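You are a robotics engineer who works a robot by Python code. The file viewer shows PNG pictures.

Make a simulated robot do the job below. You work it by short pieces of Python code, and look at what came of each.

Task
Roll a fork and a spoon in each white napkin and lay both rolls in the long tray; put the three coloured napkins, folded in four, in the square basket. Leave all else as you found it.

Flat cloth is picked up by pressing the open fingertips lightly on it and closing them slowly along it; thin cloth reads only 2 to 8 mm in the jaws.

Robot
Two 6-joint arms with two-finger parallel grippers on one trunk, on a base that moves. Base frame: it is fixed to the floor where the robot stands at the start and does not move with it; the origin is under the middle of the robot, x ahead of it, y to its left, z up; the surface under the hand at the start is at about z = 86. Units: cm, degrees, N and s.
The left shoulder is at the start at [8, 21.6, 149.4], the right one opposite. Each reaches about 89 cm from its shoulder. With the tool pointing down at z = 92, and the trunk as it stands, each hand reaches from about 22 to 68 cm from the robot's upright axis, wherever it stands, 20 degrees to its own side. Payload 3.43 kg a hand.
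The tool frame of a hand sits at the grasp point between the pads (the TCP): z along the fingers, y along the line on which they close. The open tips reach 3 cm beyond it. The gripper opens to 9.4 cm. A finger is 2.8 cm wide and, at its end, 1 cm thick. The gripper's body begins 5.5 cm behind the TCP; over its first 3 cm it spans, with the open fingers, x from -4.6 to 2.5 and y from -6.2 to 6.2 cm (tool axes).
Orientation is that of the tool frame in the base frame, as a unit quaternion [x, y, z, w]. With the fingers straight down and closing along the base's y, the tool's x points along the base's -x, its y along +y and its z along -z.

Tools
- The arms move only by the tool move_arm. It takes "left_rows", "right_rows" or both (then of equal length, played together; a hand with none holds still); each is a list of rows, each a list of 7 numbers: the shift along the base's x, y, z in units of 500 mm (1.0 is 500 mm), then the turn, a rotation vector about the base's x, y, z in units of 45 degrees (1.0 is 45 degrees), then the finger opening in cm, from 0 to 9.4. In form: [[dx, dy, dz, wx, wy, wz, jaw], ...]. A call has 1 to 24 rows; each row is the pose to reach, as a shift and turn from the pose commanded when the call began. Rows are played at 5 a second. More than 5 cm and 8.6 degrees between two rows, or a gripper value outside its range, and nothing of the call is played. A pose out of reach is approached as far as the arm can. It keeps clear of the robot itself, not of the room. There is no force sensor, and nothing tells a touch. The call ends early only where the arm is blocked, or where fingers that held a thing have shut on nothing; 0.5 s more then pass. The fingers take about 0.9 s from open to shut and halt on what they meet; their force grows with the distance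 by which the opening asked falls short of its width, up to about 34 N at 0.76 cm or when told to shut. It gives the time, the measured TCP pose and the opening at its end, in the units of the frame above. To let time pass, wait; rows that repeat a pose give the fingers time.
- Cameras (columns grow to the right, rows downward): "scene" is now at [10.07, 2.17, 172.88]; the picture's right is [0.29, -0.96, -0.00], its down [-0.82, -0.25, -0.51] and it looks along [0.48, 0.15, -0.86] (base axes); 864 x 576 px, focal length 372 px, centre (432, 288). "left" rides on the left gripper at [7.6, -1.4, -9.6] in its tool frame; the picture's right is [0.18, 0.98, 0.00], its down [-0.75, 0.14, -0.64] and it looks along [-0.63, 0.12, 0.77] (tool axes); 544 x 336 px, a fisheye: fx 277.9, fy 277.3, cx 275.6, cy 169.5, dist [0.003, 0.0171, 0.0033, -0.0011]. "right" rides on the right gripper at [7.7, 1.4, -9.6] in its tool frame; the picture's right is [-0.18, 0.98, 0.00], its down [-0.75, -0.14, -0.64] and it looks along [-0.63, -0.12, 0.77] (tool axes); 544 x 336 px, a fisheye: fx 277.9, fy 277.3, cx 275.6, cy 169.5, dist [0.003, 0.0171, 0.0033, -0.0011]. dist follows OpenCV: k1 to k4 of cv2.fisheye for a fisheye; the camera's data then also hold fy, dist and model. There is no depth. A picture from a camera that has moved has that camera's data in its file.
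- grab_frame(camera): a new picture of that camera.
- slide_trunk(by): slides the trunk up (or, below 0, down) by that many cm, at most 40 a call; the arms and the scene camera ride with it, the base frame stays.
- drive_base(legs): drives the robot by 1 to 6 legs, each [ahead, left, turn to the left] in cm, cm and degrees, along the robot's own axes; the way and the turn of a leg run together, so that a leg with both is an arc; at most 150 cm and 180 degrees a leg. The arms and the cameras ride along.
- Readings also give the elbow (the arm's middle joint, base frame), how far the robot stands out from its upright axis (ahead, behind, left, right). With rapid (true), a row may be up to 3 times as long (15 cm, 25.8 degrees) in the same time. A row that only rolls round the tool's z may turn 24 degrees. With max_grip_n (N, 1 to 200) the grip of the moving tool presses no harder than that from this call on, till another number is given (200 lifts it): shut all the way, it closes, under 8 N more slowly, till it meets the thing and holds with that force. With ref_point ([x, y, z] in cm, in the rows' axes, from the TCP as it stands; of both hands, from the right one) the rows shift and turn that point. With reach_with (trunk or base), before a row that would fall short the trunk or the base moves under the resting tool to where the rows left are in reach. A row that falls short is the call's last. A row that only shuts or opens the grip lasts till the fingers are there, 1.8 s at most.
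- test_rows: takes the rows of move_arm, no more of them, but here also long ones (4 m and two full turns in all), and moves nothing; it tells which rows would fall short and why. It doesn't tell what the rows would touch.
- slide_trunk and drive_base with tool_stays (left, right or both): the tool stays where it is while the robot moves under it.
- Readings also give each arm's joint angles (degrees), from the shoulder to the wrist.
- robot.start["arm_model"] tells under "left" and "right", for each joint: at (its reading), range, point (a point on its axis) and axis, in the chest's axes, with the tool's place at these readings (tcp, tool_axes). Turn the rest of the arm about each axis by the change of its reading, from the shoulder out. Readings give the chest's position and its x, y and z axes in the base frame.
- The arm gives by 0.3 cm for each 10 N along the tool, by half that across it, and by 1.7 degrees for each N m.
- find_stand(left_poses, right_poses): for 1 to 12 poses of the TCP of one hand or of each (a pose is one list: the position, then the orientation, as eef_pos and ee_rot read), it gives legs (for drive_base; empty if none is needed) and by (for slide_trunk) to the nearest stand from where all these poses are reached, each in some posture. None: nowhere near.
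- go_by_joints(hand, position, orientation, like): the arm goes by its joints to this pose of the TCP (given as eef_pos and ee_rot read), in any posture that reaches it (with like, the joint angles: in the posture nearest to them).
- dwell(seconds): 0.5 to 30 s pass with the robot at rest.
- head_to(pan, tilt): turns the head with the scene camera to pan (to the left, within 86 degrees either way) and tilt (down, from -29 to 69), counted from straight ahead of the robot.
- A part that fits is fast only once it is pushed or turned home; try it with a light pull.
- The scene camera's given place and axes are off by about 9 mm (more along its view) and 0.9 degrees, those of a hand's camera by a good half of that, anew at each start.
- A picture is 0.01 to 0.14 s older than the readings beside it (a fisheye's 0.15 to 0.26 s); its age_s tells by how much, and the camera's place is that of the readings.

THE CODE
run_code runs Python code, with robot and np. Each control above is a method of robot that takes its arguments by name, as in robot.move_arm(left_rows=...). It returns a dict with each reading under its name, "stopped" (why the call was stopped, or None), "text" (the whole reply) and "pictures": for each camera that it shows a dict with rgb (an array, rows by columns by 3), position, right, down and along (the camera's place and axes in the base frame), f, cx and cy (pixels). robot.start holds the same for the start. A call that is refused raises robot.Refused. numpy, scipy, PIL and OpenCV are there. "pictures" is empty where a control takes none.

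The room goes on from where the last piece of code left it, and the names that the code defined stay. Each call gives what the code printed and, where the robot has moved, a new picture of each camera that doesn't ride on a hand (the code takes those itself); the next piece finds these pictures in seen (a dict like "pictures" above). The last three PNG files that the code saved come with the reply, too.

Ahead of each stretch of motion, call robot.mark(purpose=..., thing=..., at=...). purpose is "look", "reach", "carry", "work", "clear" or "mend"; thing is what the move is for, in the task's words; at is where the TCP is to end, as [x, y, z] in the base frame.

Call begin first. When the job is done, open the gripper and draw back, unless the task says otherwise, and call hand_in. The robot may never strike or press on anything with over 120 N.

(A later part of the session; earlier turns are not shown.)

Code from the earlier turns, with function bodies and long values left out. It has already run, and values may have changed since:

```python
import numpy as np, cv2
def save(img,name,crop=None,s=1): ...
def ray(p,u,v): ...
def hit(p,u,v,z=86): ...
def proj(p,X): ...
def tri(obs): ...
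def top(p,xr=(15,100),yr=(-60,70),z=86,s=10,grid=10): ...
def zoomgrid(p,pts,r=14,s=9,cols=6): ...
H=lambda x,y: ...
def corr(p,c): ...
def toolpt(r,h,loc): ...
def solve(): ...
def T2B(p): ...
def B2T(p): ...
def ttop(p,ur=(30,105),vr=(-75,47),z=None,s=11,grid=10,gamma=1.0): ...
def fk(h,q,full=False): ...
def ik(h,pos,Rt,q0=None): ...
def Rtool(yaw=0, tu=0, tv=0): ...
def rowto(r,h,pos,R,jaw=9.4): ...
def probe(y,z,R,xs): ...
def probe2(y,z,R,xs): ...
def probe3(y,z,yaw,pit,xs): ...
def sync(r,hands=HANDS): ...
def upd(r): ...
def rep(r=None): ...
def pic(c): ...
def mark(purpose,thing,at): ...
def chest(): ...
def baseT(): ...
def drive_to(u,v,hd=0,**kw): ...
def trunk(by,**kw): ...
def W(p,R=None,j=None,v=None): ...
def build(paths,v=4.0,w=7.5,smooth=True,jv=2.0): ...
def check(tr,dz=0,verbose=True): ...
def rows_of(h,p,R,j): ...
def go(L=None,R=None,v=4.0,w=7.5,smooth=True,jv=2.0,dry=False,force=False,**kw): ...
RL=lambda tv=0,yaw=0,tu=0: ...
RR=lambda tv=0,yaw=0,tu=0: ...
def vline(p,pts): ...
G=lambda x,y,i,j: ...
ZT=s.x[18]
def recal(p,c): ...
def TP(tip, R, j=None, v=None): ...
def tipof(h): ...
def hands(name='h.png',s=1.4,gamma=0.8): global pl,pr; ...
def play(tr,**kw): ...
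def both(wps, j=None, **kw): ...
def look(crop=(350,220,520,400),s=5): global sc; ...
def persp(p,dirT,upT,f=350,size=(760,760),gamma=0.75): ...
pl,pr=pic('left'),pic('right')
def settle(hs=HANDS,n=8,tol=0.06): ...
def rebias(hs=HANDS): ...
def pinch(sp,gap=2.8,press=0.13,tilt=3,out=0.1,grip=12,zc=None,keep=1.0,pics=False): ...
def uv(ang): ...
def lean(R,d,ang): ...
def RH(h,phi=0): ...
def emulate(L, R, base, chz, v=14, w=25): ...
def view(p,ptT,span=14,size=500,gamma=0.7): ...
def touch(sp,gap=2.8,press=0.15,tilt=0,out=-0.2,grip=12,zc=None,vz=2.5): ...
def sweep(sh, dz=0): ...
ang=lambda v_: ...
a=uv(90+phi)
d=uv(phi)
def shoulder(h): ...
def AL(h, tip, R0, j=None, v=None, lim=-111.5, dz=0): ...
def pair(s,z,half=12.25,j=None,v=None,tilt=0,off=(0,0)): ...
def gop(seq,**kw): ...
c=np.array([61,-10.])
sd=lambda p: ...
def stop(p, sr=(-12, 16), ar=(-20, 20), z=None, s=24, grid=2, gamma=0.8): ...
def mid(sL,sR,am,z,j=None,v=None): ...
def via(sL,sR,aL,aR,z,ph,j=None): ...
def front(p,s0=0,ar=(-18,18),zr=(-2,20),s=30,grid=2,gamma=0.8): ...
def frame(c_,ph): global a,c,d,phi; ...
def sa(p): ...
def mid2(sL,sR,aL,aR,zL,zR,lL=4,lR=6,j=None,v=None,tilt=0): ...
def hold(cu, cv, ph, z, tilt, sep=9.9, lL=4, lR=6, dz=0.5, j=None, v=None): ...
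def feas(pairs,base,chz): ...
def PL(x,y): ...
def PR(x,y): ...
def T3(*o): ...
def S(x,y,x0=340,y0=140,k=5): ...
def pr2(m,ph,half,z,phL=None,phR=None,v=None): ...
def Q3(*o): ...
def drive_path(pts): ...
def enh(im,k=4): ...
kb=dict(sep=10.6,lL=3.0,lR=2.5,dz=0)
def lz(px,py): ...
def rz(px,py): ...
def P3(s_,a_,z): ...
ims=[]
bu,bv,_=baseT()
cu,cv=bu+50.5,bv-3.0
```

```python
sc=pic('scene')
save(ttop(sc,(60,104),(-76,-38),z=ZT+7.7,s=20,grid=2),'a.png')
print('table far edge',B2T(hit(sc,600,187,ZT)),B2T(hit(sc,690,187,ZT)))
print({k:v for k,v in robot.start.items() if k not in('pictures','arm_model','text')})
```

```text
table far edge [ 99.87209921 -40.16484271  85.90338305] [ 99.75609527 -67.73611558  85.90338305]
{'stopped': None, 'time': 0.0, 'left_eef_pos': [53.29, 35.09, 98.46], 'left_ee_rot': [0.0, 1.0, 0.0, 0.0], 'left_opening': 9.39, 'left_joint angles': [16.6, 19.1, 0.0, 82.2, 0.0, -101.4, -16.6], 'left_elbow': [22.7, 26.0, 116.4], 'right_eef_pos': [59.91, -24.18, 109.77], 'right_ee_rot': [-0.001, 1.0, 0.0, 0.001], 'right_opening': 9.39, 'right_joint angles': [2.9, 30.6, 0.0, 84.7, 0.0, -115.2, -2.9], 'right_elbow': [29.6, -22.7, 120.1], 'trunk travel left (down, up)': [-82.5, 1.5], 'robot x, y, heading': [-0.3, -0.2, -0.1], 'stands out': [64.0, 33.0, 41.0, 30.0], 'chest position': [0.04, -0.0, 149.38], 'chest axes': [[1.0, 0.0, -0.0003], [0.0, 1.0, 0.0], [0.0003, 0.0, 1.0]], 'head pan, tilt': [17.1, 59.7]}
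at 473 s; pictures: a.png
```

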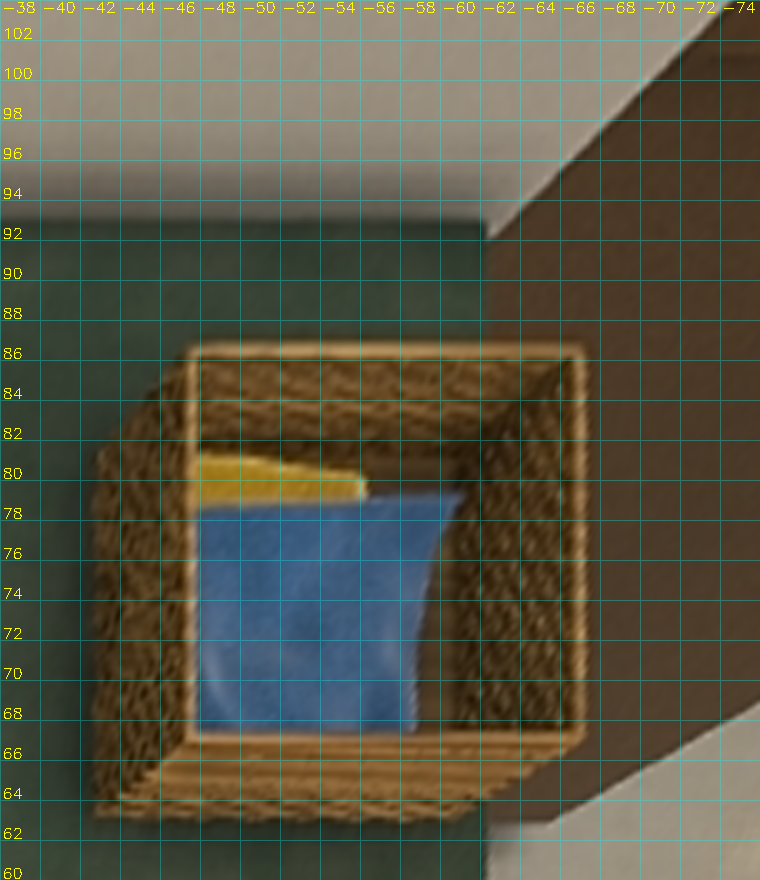

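```python
vb=-57.8
for chz in (150.4,147,144.4,141):
    print('chest',chz)
    for (u,z,ts) in [(78,24,(-25,-35,-45)),(90,23.5,(-35,-45,-55)),(89,18.5,(-30,-40,-50)),(83.5,13.4,(-15,-25,-35)),(79.2,9.4,(-10,-18,-26)),(75,6.4,(-3,-10,-17)),(71,4.0,(0,-5,-10))]:
        print(' ',u,z,[(t,feas([hold(u,vb,-90,z,t,**kb)]*2,(12.1,-50),chz)) for t in ts])
```

```text
chest 150.4
  78 24 [(-25, [(np.float64(0.0), 81, -90, 36), (np.float64(0.0), 93, -93, 33)]), (-35, [(np.float64(0.0), 88, -81, 34), (np.float64(0.0), 99, -83, 32)]), (-45, [(np.float64(0.0), 92, -71, 32), (np.float64(0.0), 103, -71, 30)])]
  90 23.5 [(-35, [(np.float64(0.0), 51, -64, 42), (np.float64(0.0), 66, -69, 38)]), (-45, [(np.float64(0.0), 59, -56, 39), (np.float64(0.0), 73, -60, 36)]), (-55, [(np.float64(0.0), 63, -46, 37), (np.float64(0.0), 76, -48, 34)])]
  89 18.5 [(-30, [(np.float64(0.0), 39, -59, 44), (np.float64(0.0), 57, -67, 39)]), (-40, [(np.float64(0.0), 50, -53, 40), (np.float64(0.0), 65, -58, 36)]), (-50, [(np.float64(0.0), 55, -44, 37), (np.float64(0.0), 69, -46, 34)])]
  83.5 13.4 [(-15, [(np.float64(0.0), 27, -65, 45), (np.float64(0.0), 51, -76, 39)]), (-25, [(np.float64(0.0), 47, -64, 39), (np.float64(0.0), 63, -70, 36)]), (-35, [(np.float64(0.0), 57, -57, 36), (np.float64(0.0), 71, -61, 33)])]
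  79.2 9.4 [(-10, [(np.float64(0.0), 31, -68, 43), (np.float64(0.0), 53, -78, 37)]), (-18, [(np.float64(0.0), 47, -67, 38), (np.float64(0.0), 63, -73, 35)]), (-26, [(np.float64(0.0), 56, -63, 36), (np.float64(0.0), 70, -67, 33)])]
  75 6.4 [(-3, [(np.float64(0.0), 28, -70, 42), (np.float64(0.0), 52, -82, 36)]), (-10, [(np.float64(0.0), 45, -71, 38), (np.float64(0.0), 61, -78, 34)]), (-17, [(np.float64(0.0), 54, -68, 35), (np.float64(0.0), 69, -73, 32)])]
  71 4.0 [(0, [(np.float64(0.0), 37, -75, 39), (np.float64(0.0), 56, -84, 34)]), (-5, [(np.float64(0.0), 47, -75, 36), (np.float64(0.0), 63, -81, 33)]), (-10, [(np.float64(0.0), 54, -73, 35), (np.float64(0.0), 68, -78, 32)])]
chest 147
  78 24 [(-25, [(np.float64(0.0), 85, -95, 33), (np.float64(0.0), 96, -98, 31)]), (-35, [(np.float64(0.0), 91, -86, 31), (np.float64(0.0), 102, -89, 29)]), (-45, [(np.float64(0.0), 95, -76, 29), (np.float64(0.0), 106, -77, 27)])]
  90 23.5 [(-35, [(np.float64(0.0), 56, -70, 39), (np.float64(0.0), 70, -75, 36)]), (-45, [(np.float64(0.0), 64, -62, 36), (np.float64(0.0), 77, -65, 33)]), (-55, [(np.float64(0.0), 68, -52, 33), (np.float64(0.0), 80, -53, 31)])]
  89 18.5 [(-30, [(np.float64(0.0), 47, -66, 40), (np.float64(0.0), 63, -72, 36)]), (-40, [(np.float64(0.0), 57, -60, 36), (np.float64(0.0), 71, -64, 33)]), (-50, [(np.float64(0.0), 62, -50, 33), (np.float64(0.0), 75, -52, 31)])]
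  83.5 13.4 [(-15, [(np.float64(0.0), 40, -74, 40), (np.float64(0.0), 58, -82, 36)]), (-25, [(np.float64(0.0), 55, -71, 36), (np.float64(0.0), 69, -76, 32)]), (-35, [(np.float64(0.0), 63, -63, 33), (np.float64(0.0), 76, -67, 30)])]
  79.2 9.4 [(-10, [(np.float64(0.0), 43, -77, 38), (np.float64(0.0), 60, -85, 34)]), (-18, [(np.float64(0.0), 55, -74, 34), (np.float64(0.0), 69, -80, 31)]), (-26, [(np.float64(0.0), 63, -69, 32), (np.float64(0.0), 76, -73, 29)])]
  75 6.4 [(-3, [(np.float64(0.0), 42, -80, 37), (np.float64(0.0), 60, -89, 32)]), (-10, [(np.float64(0.0), 54, -79, 34), (np.float64(0.0), 68, -85, 30)]), (-17, [(np.float64(0.0), 62, -75, 32), (np.float64(0.0), 75, -80, 29)])]
  71 4.0 [(0, [(np.float64(0.0), 49, -84, 34), (np.float64(0.0), 64, -91, 31)]), (-5, [(np.float64(0.0), 56, -82, 32), (np.float64(0.0), 70, -88, 29)]), (-10, [(np.float64(0.0), 62, -80, 31), (np.float64(0.0), 75, -84, 28)])]
chest 144.4
  78 24 [(-25, [(np.float64(0.0), 87, -98, 31), (np.float64(0.0), 98, -102, 29)]), (-35, [(np.float64(0.0), 93, -90, 29), (np.float64(0.0), 104, -93, 27)]), (-45, [(np.float64(0.0), 98, -80, 27), (np.float64(0.0), 109, -81, 25)])]
  90 23.5 [(-35, [(np.float64(0.0), 59, -73, 37), (np.float64(0.0), 73, -78, 34)]), (-45, [(np.float64(0.0), 67, -66, 34), (np.float64(0.0), 80, -69, 31)]), (-55, [(np.float64(0.0), 72, -56, 31), (np.float64(0.0), 84, -57, 28)])]
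  89 18.5 [(-30, [(np.float64(0.0), 51, -71, 37), (np.float64(0.0), 66, -77, 33)]), (-40, [(np.float64(0.0), 61, -64, 34), (np.float64(0.0), 74, -68, 30)]), (-50, [(np.float64(0.0), 66, -55, 31), (np.float64(0.0), 79, -57, 28)])]
  83.5 13.4 [(-15, [(np.float64(0.0), 46, -79, 37), (np.float64(0.0), 62, -87, 33)]), (-25, [(np.float64(0.0), 59, -75, 33), (np.float64(0.0), 73, -80, 30)]), (-35, [(np.float64(0.0), 68, -68, 30), (np.float64(0.0), 80, -71, 28)])]
  79.2 9.4 [(-10, [(np.float64(0.0), 49, -82, 35), (np.float64(0.0), 65, -89, 31)]), (-18, [(np.float64(0.0), 60, -79, 32), (np.float64(0.0), 73, -84, 29)]), (-26, [(np.float64(0.0), 68, -74, 29), (np.float64(0.0), 80, -77, 27)])]
  75 6.4 [(-3, [(np.float64(0.0), 49, -86, 33), (np.float64(0.0), 65, -93, 30)]), (-10, [(np.float64(0.0), 60, -84, 31), (np.float64(0.0), 73, -89, 28)]), (-17, [(np.float64(0.0), 67, -80, 29), (np.float64(0.0), 79, -84, 26)])]
  71 4.0 [(0, [(np.float64(0.0), 55, -89, 31), (np.float64(0.0), 69, -96, 28)]), (-5, [(np.float64(0.0), 62, -87, 29), (np.float64(0.0), 75, -93, 27)]), (-10, [(np.float64(0.0), 67, -85, 28), (np.float64(0.0), 80, -89, 26)])]
chest 141
  78 24 [(-25, [(np.float64(0.0), 89, -103, 29), (np.float64(0.0), 99, -107, 27)]), (-35, [(np.float64(0.0), 96, -95, 27), (np.float64(0.0), 106, -98, 24)]), (-45, [(np.float64(0.0), 101, -85, 24), (np.float64(0.0), 111, -87, 22)])]
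  90 23.5 [(-35, [(np.float64(0.0), 62, -78, 34), (np.float64(0.0), 75, -83, 31)]), (-45, [(np.float64(0.0), 71, -70, 31), (np.float64(0.0), 83, -74, 28)]), (-55, [(np.float64(0.0), 75, -60, 28), (np.float64(0.0), 87, -62, 26)])]
  89 18.5 [(-30, [(np.float64(0.0), 56, -76, 34), (np.float64(0.0), 70, -82, 31)]), (-40, [(np.float64(0.0), 65, -69, 31), (np.float64(0.0), 78, -73, 28)]), (-50, [(np.float64(0.0), 71, -60, 28), (np.float64(0.0), 83, -62, 25)])]
  83.5 13.4 [(-15, [(np.float64(0.0), 52, -85, 34), (np.float64(0.0), 66, -92, 30)]), (-25, [(np.float64(0.0), 64, -81, 30), (np.float64(0.0), 77, -85, 27)]), (-35, [(np.float64(0.0), 73, -73, 27), (np.float64(0.0), 84, -76, 25)])]
  79.2 9.4 [(-10, [(np.float64(0.0), 56, -89, 31), (np.float64(0.0), 70, -95, 28)]), (-18, [(np.float64(0.0), 66, -85, 28), (np.float64(0.0), 78, -90, 26)]), (-26, [(np.float64(0.0), 73, -80, 26), (np.float64(0.0), 85, -83, 24)])]
  75 6.4 [(-3, [(np.float64(0.0), 56, -93, 30), (np.float64(0.0), 70, -99, 27)]), (-10, [(np.float64(0.0), 66, -90, 27), (np.float64(0.0), 78, -95, 25)]), (-17, [(np.float64(0.0), 73, -86, 26), (np.float64(0.0), 84, -90, 23)])]
  71 4.0 [(0, [(np.float64(0.0), 62, -95, 27), (np.float64(0.0), 75, -102, 25)]), (-5, [(np.float64(0.0), 68, -93, 26), (np.float64(0.0), 80, -99, 23)]), (-10, [(np.float64(0.0), 73, -91, 25), (np.float64(0.0), 85, -95, 22)])]
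at 473 s; pictures: none, as the robot has not moved
```

```python
mark('carry','red napkin',[71,-57.7,ZT+7])
gop([hold(bu+58,bv-6,-76,23.5,-22,v=3,**kb),hold(bu+66,bv-7.7,-90,25,-30,v=3,**kb)],w=6)
rep()
r=drive_to(12.1,-50);rep()
look((360,90,600,330),4)
```

```text
left pos [ 74.7    8.62 113.54] err [-0.03  0.02  0.04] rot err [ 0.3 -0.  -0.1] jaw 0.3 q [-26.0, 29.7, 0.0, 86.3, -10.3, -87.4, -66.8] elbow z 120.8
right pos [ 74.75  -2.25 113.47] err [ 0.02  0.04 -0.03] rot err [-0.3  0.1 -0.1] jaw 0.18 q [-9.8, 23.2, 0.0, 96.9, -2.5, -90.2, -82.0] elbow z 118.6
t 476.3 base [10.4 10.9] -0.2 chest [ 10.3  10.8 150.4] stopped None
left pos [ 76.42 -52.36 113.54] err [0. 0. 0.] rot err [0. 0. 0.] jaw 0.3 q [-25.9, 29.6, 0.0, 86.3, -10.3, -87.4, -66.8] elbow z 120.8
right pos [ 76.55 -63.29 113.51] err [0. 0. 0.] rot err [0. 0. 0.] jaw 0.18 q [-9.7, 23.3, 0.0, 96.8, -2.5, -90.2, -82.0] elbow z 118.6
t 480.7 base [ 11.7 -50.4] -0.2 chest [ 12.  -50.4 150.4] stopped None
at 481 s; pictures: scene, h.png, s.png
```

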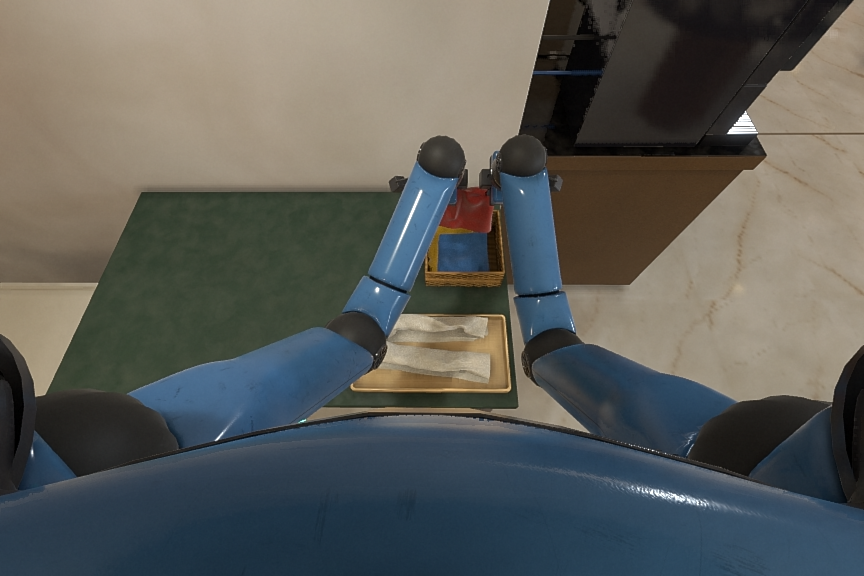

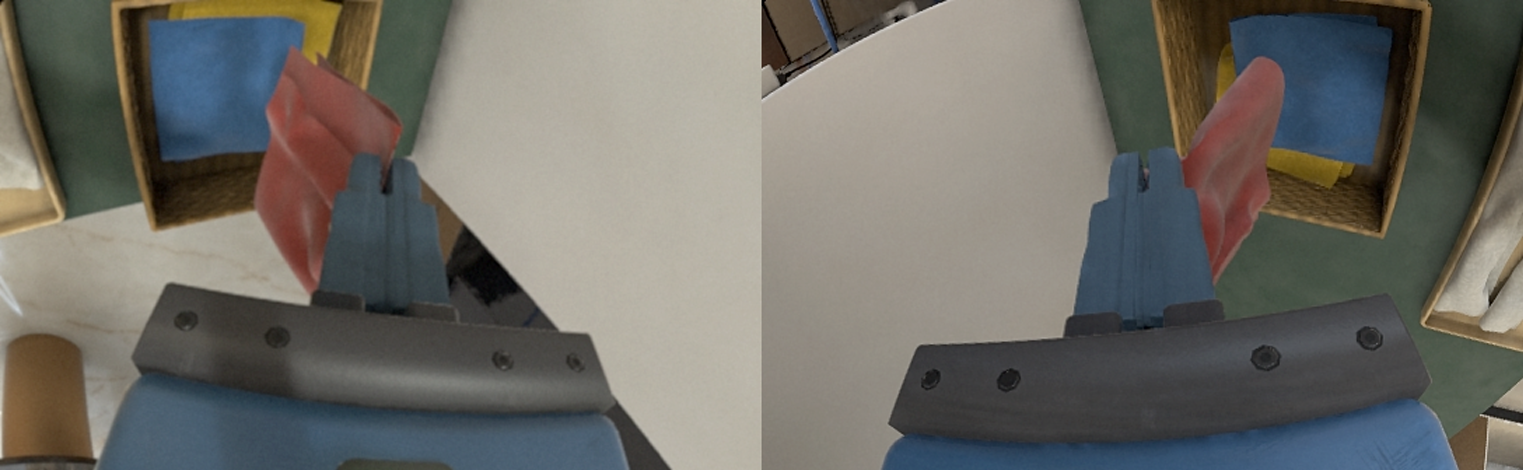

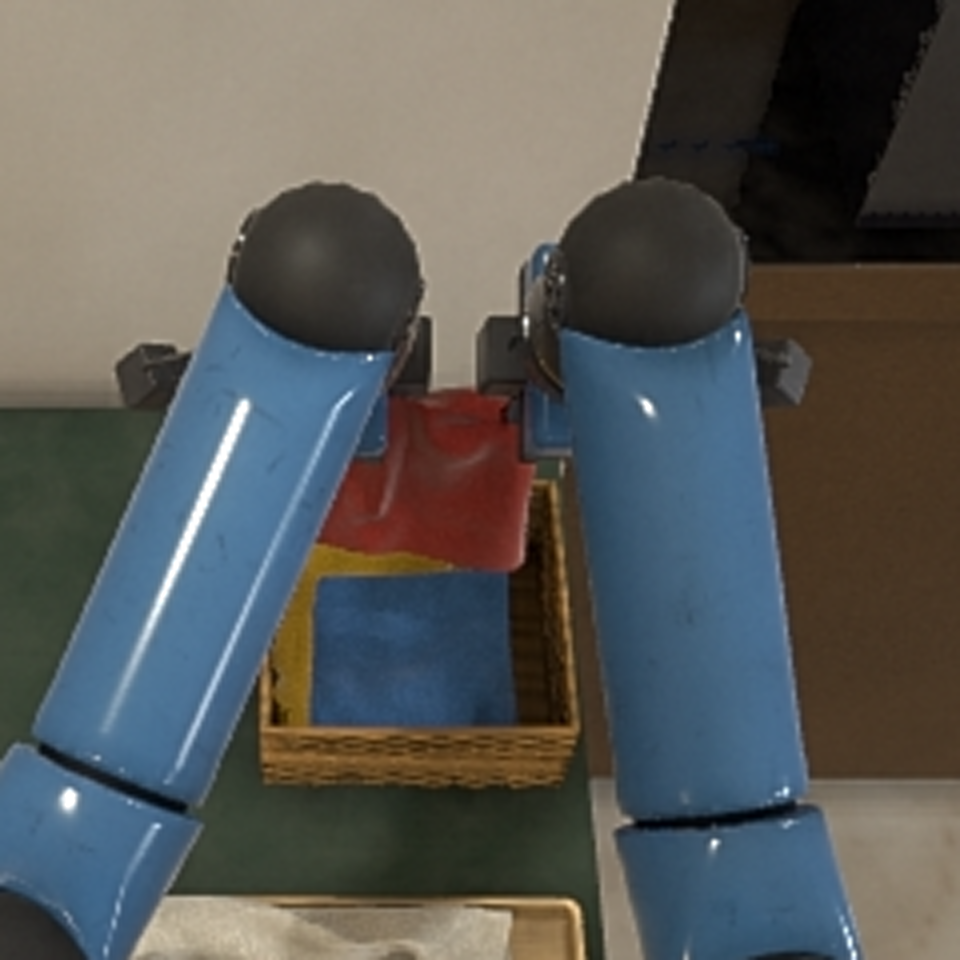

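```python
A=ttop(pl,(62,92),(-72,-42),z=ZT+7.7,s=17,grid=2,gamma=0.8);B=ttop(pr,(62,92),(-72,-42),z=ZT+7.7,s=17,grid=2,gamma=0.8);C=ttop(sc,(62,92),(-72,-42),z=ZT+7.7,s=17,grid=2,gamma=0.8)
save(np.hstack([A,B,C]),'a.png')
for nm,p,q in [('L free',pl,(292/1.4,47/1.4)),('L free2',pl,(319/1.4,53/1.4)),('L crease',pl,(256/1.4,205/1.4)),('R crease',pr,((1265-762)/1.4,58/1.4)),('S crease',sc,(360+515/4,90+568/4))]:
    print(nm,[np.round(B2T(hit(p,q[0],q[1],ZT+z))[:2],1) for z in (10,11,12,13)])
```

```text
L free [array([ 79. , -51.5]), array([ 78.7, -51.2]), array([ 78.4, -50.9]), array([ 78. , -50.6])]
L free2 [array([ 81.1, -52. ]), array([ 80.7, -51.7]), array([ 80.3, -51.4]), array([ 79.8, -51. ])]
L crease [array([ 76.5, -65. ]), array([ 76.3, -64.2]), array([ 76. , -63.3]), array([ 75.8, -62.5])]
R crease [array([ 77.5, -63. ]), array([ 77.2, -63.3]), array([ 77. , -63.6]), array([ 76.7, -64. ])]
S crease [array([ 77.7, -63.9]), array([ 76.9, -63.8]), array([ 76.2, -63.6]), array([ 75.5, -63.4])]
at 481 s; pictures: a.png
```

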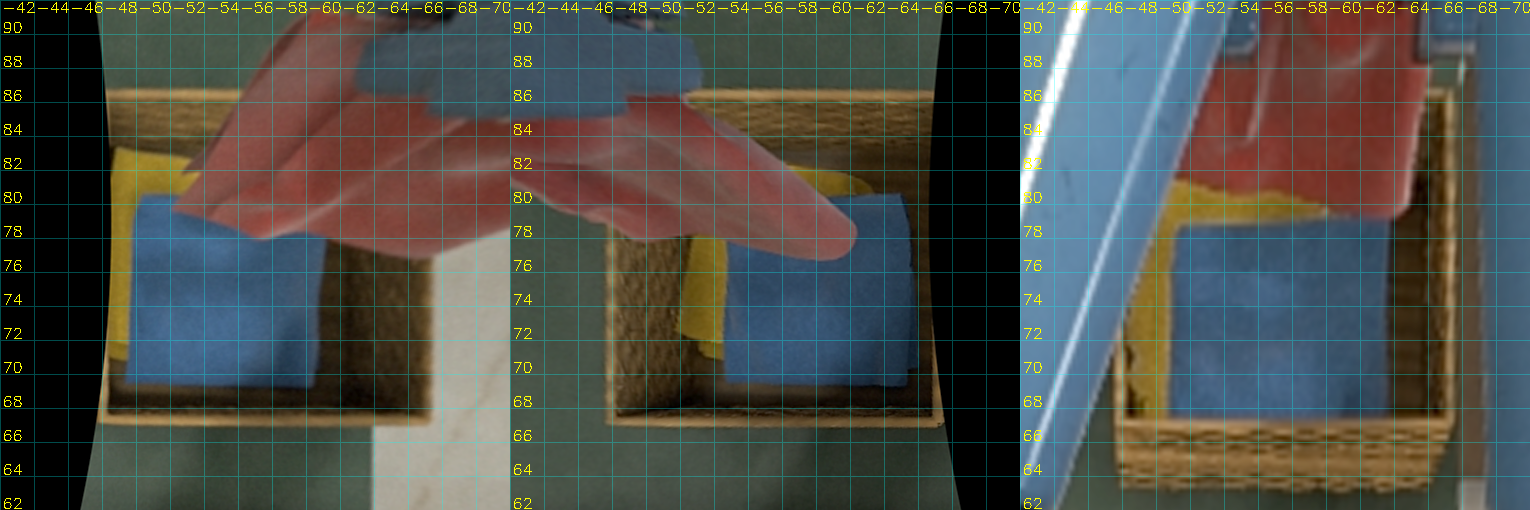

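```python
vb=-57.7
P1=[(90.3,23.0,-40,3),(89.3,18.6,-36,2),(84,13.6,-27,2),(79.4,9.6,-19,2),(77,8.0,-15,1.5)]
gop([hold(u,vb,-90,z,t,v=v,**kb) for u,z,t,v in P1])
rep()
look((380,140,580,320),5)
```

```text
left pos [ 76.27 -52.2   96.82] err [0.04 0.05 0.02] rot err [-0.  -0.   0.1] jaw 0.3 q [-23.6, 36.1, 0.0, 48.5, -3.5, -69.6, -65.8] elbow z 123.3
right pos [ 76.23 -63.05  96.83] err [0.01 0.08 0.03] rot err [0.1 0.  0.2] jaw 0.18 q [-8.9, 27.1, 0.0, 63.9, 0.3, -75.7, -81.7] elbow z 119.8
t 485.0 base [ 11.7 -50.4] -0.2 chest [ 12.  -50.3 150.4] stopped None
at 485 s; pictures: scene, h.png, s.png
```

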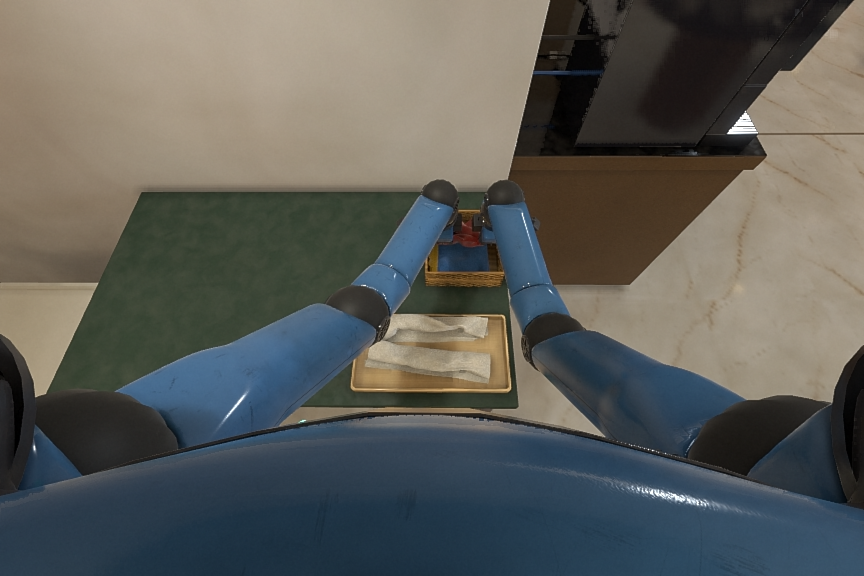

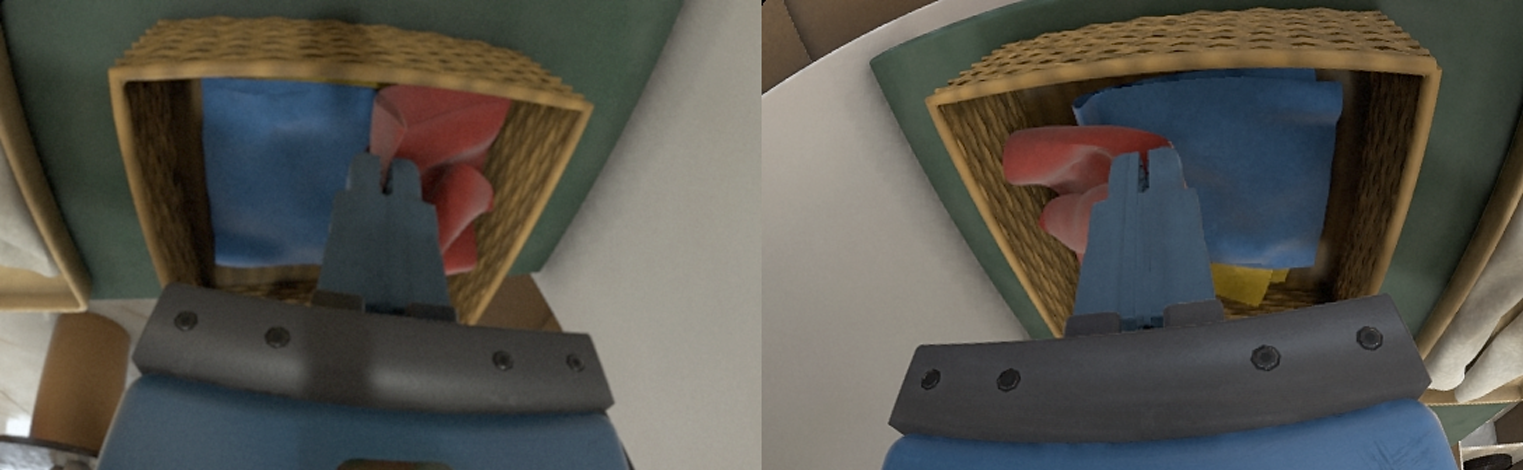

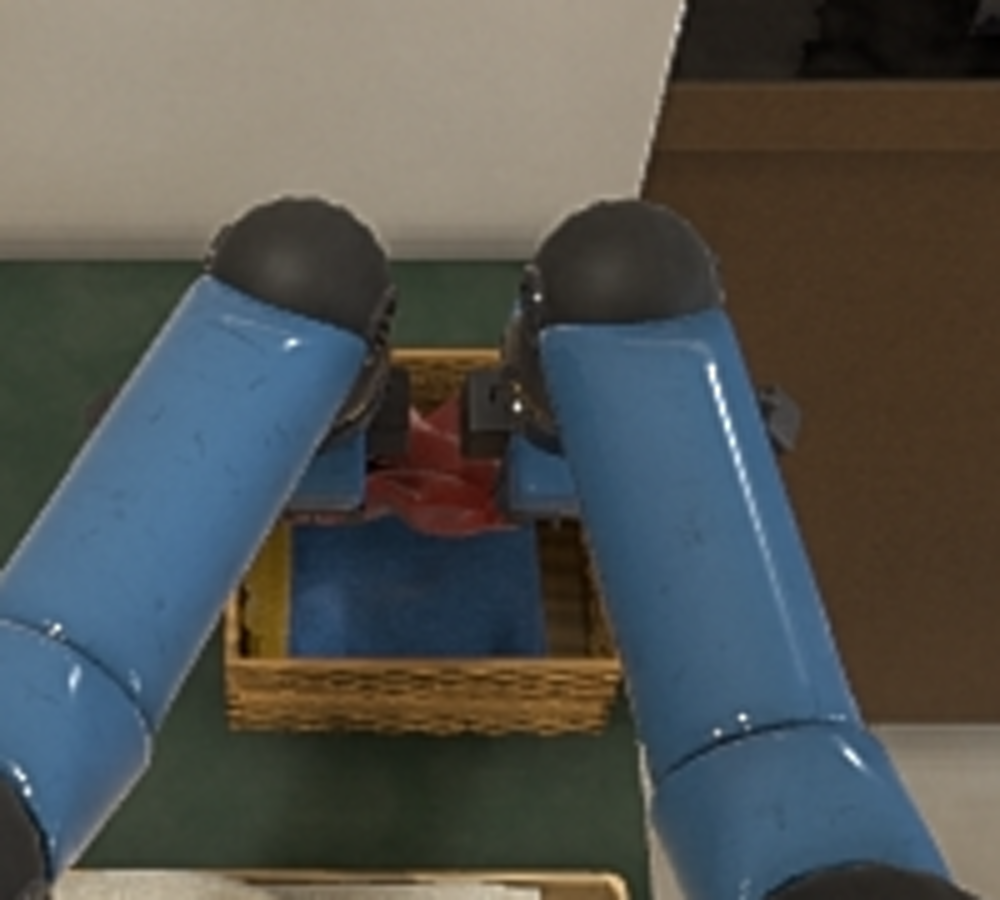

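```python
A=pl['rgb'][40:230,230:420];B=pr['rgb'][50:240,140:330]
save(255*(np.hstack([A,B])/255.)**0.7,'z.png',s=4)
A=ttop(pl,(66,90),(-70,-46),z=ZT+4,s=21,grid=2,gamma=0.7);B=ttop(pr,(66,90),(-70,-46),z=ZT+4,s=21,grid=2,gamma=0.7);C=ttop(sc,(66,90),(-70,-46),z=ZT+4,s=21,grid=2,gamma=0.7)
save(np.hstack([A,B,C]),'a.png')
```

```text
at 485 s; pictures: z.png, a.png
```

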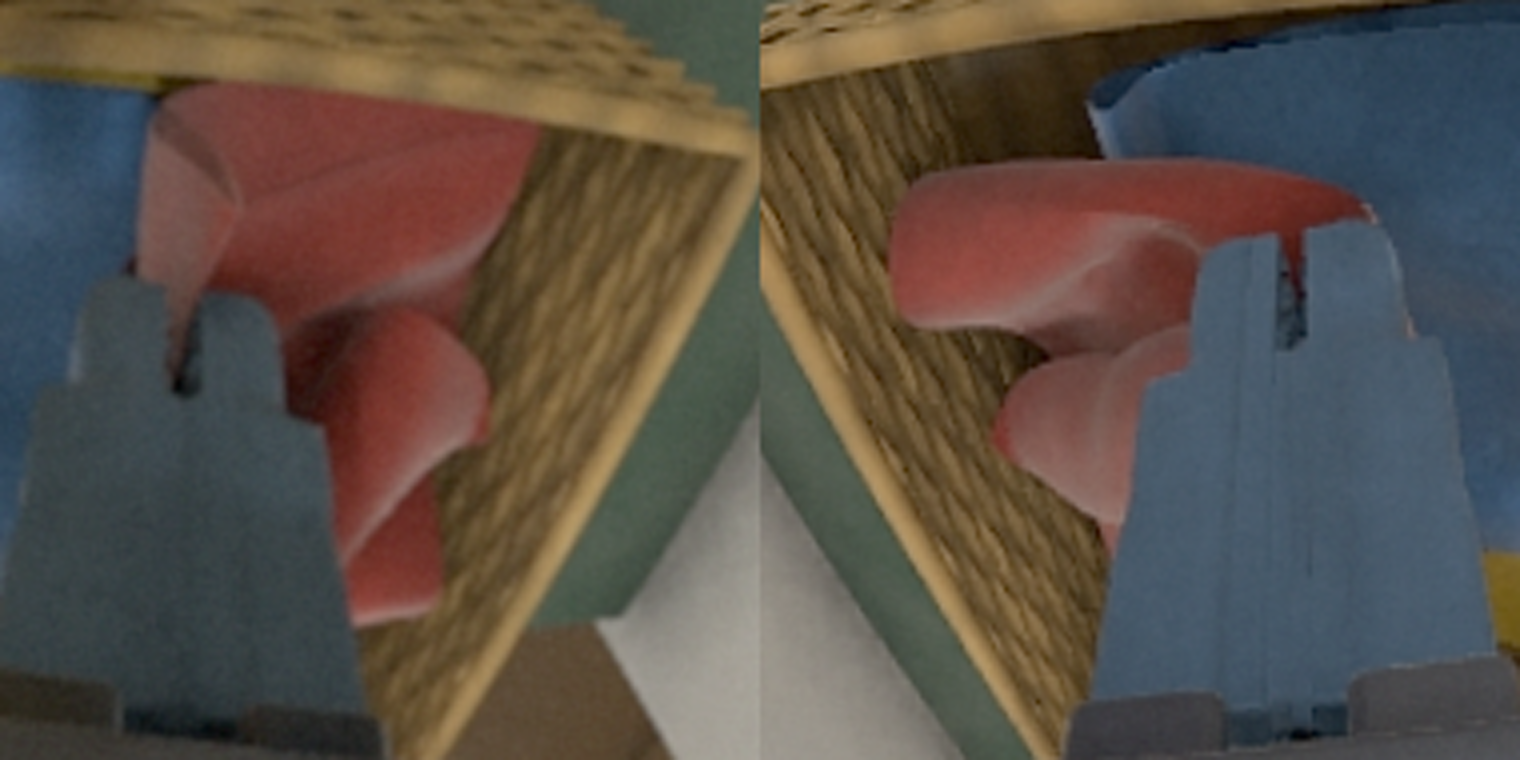

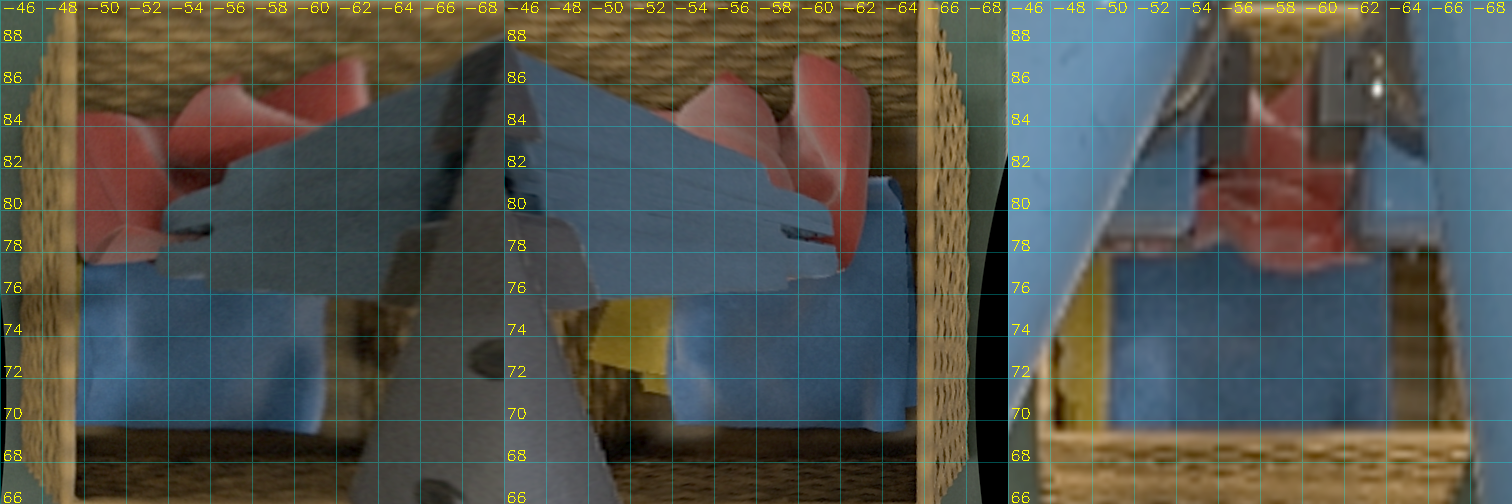

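```python
P2=[(74.2,6.3,-10,1.5),(71.2,4.5,-5,1.0)]
gop([hold(u,vb,-90,z,t,v=v,**kb) for u,z,t,v in P2])
rep()
look((380,140,580,320),5)
def bview(z=4,name='a.png'):
    save(np.hstack([ttop(p,(66,90),(-70,-46),z=ZT+z,s=21,grid=2,gamma=0.7) for p in (pl,pr,sc)]),name)
bview()
```

```text
left pos [ 70.95 -52.26  93.38] err [ 0.01 -0.01 -0.01] rot err [0.  0.  0.2] jaw 0.3 q [-24.5, 33.7, 0.0, 47.5, 0.5, -75.5, -65.4] elbow z 122.3
right pos [ 70.91 -63.05  93.4 ] err [-0.03  0.08  0.01] rot err [0.1 0.2 0.2] jaw 0.18 q [-9.2, 24.3, 0.0, 63.2, 1.9, -82.3, -81.4] elbow z 118.9
t 486.6 base [ 11.7 -50.4] -0.2 chest [ 12.  -50.3 150.4] stopped None
at 487 s; pictures: scene, h.png, s.png, a.png
```

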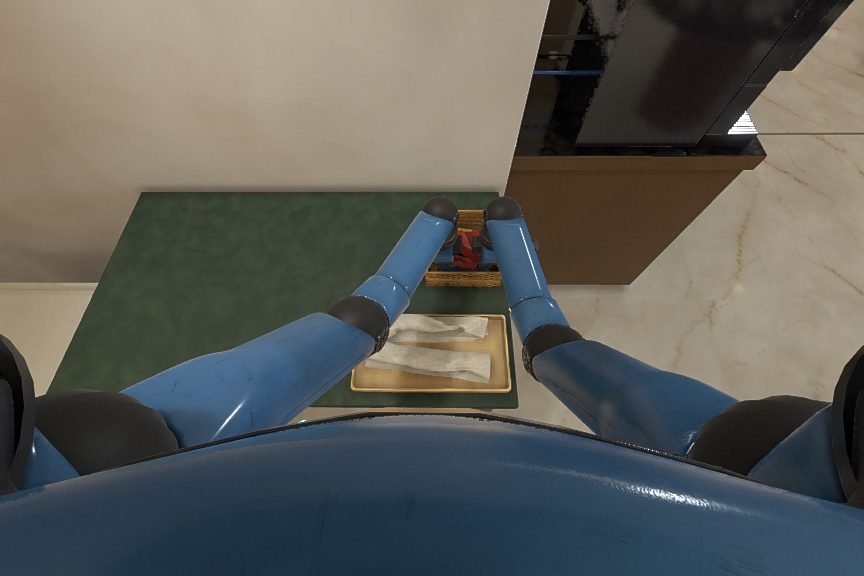

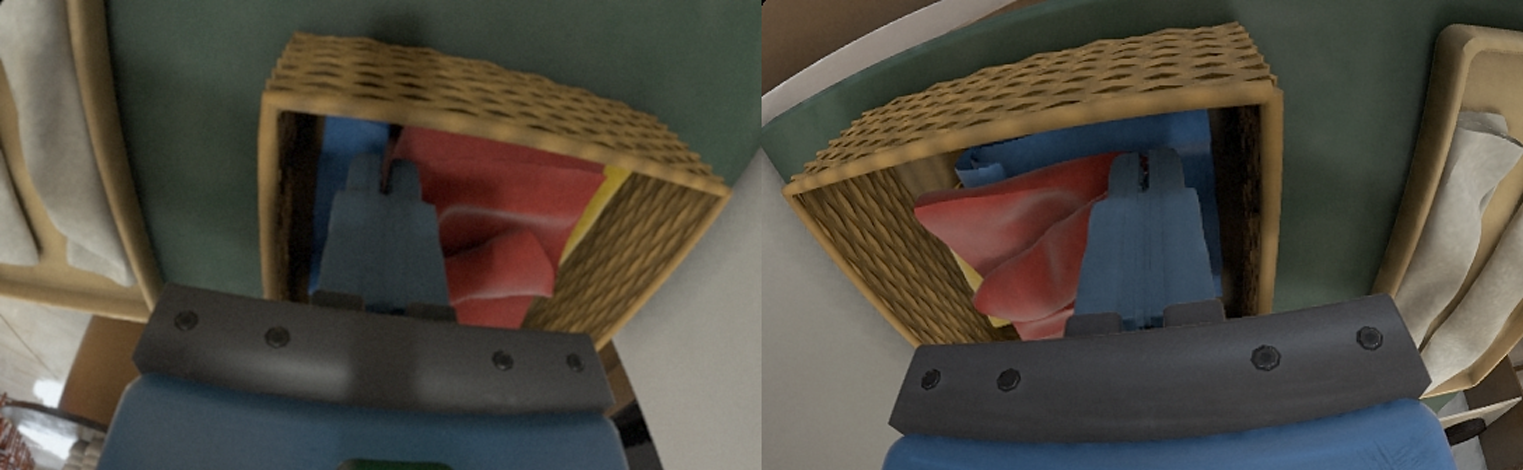

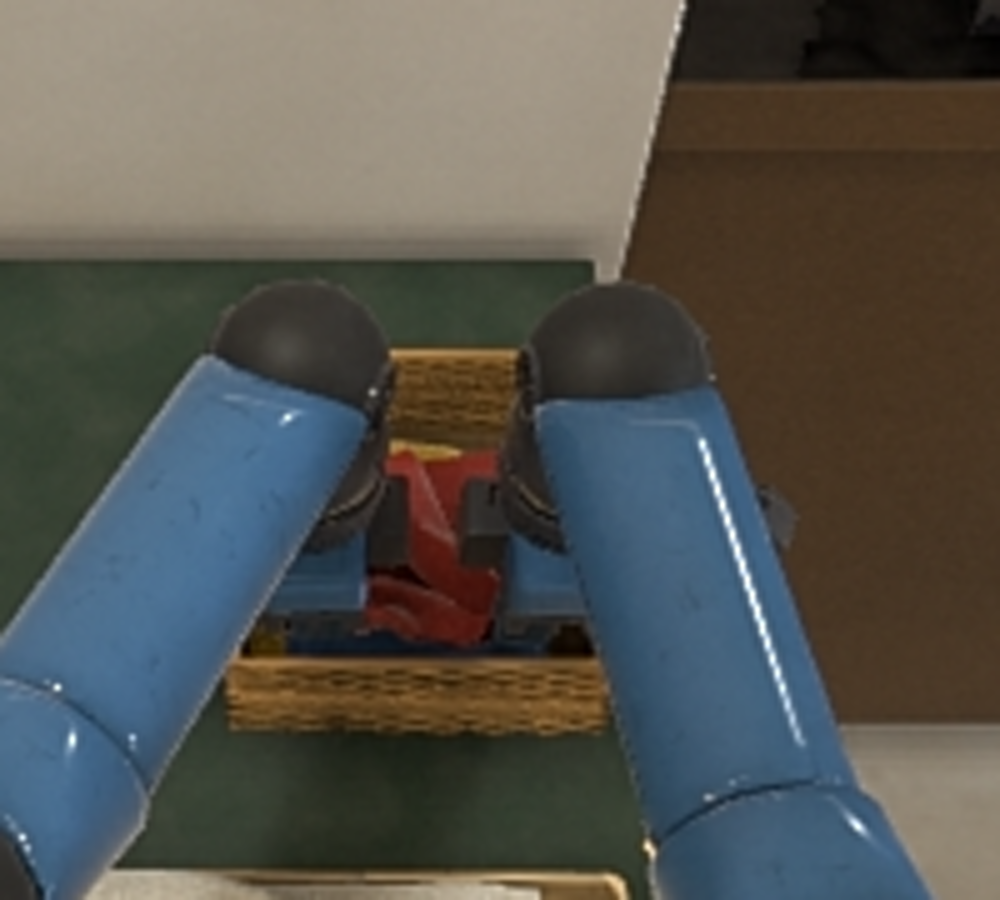

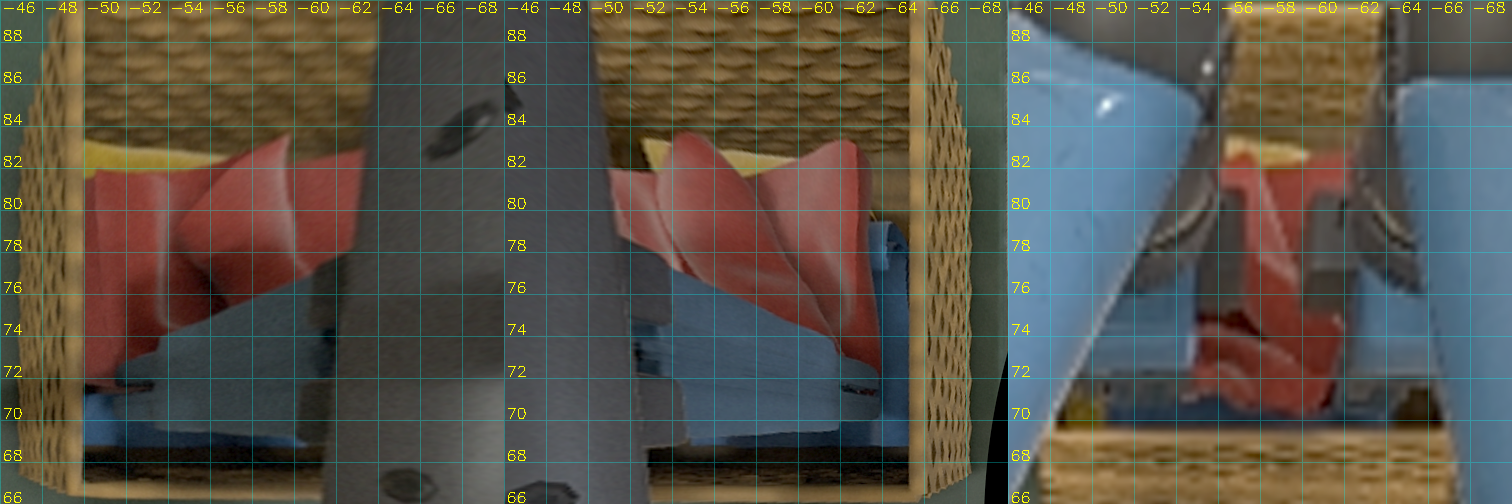

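```python
A=pl['rgb'][60:250,200:460];B=pr['rgb'][60:250,90:350]
save(255*(np.hstack([A,B])/255.)**0.6,'z.png',s=3)
save(255*(pr['rgb'][80:170,100:230]/255.)**0.55,'y.png',s=8)
```

```text
at 487 s; pictures: z.png, y.png
```

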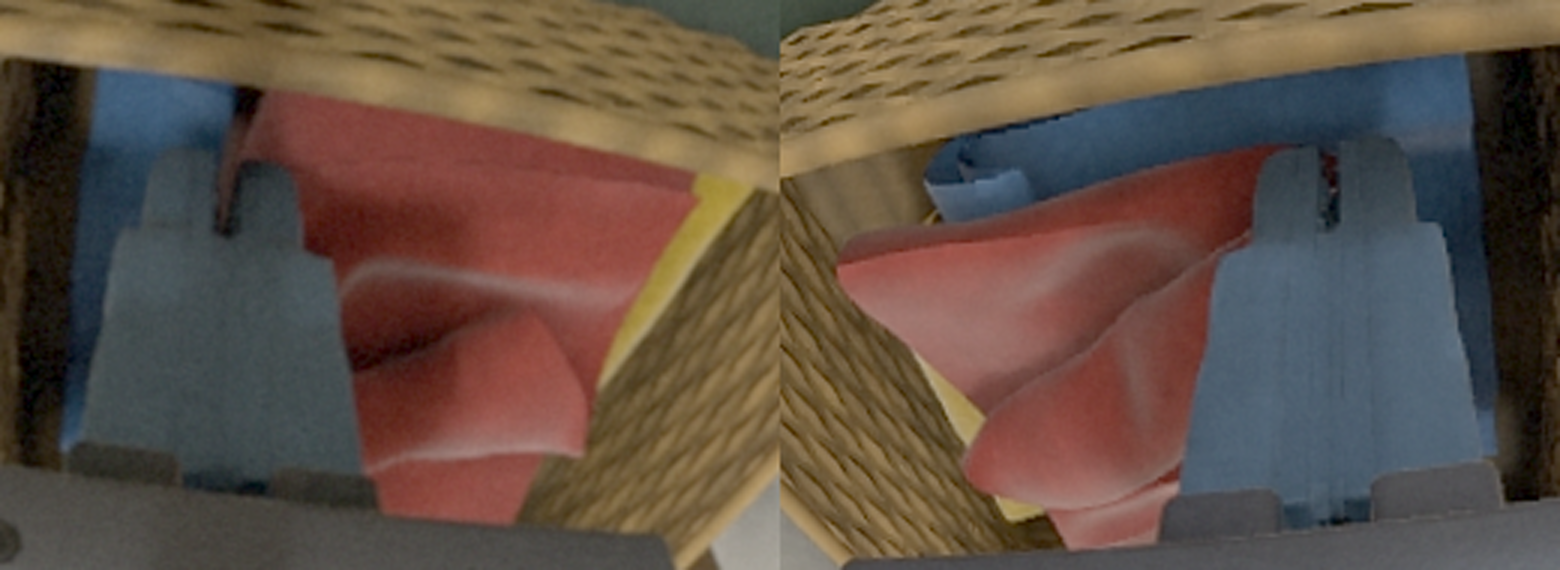

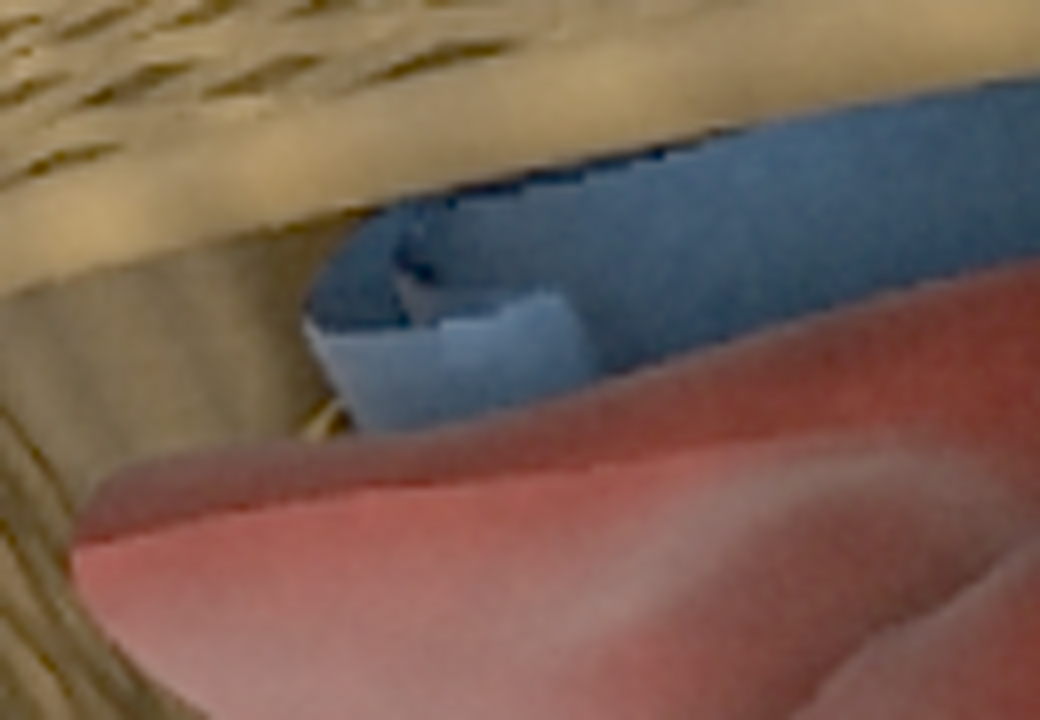

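```python
mark('mend','red napkin',[82,vb,ZT+22])
P3_=[(74.5,7.6,-10,2),(78.5,12,-17,2),(82.5,16,-24,2),(83,21,-28,2)]
gop([hold(u,vb,-90,z,t,v=v,**kb) for u,z,t,v in P3_])
rep()
look((380,140,580,320),5)
bview(3)
```

```text
left pos [ 81.63 -52.17 109.59] err [0.03 0.07 0.04] rot err [-0.2  0.3 -0.1] jaw 0.3 q [-23.0, 37.3, 0.0, 66.4, -7.8, -76.9, -67.7] elbow z 123.8
right pos [ 81.55 -63.06 109.54] err [-0.04  0.07 -0.01] rot err [ 0.1  0.1 -0.2] jaw 0.18 q [-8.8, 30.1, 0.0, 78.8, -1.5, -80.8, -82.0] elbow z 120.9
t 489.5 base [ 11.7 -50.4] -0.2 chest [ 12.  -50.3 150.4] stopped None
at 490 s; pictures: scene, h.png, s.png, a.png
```

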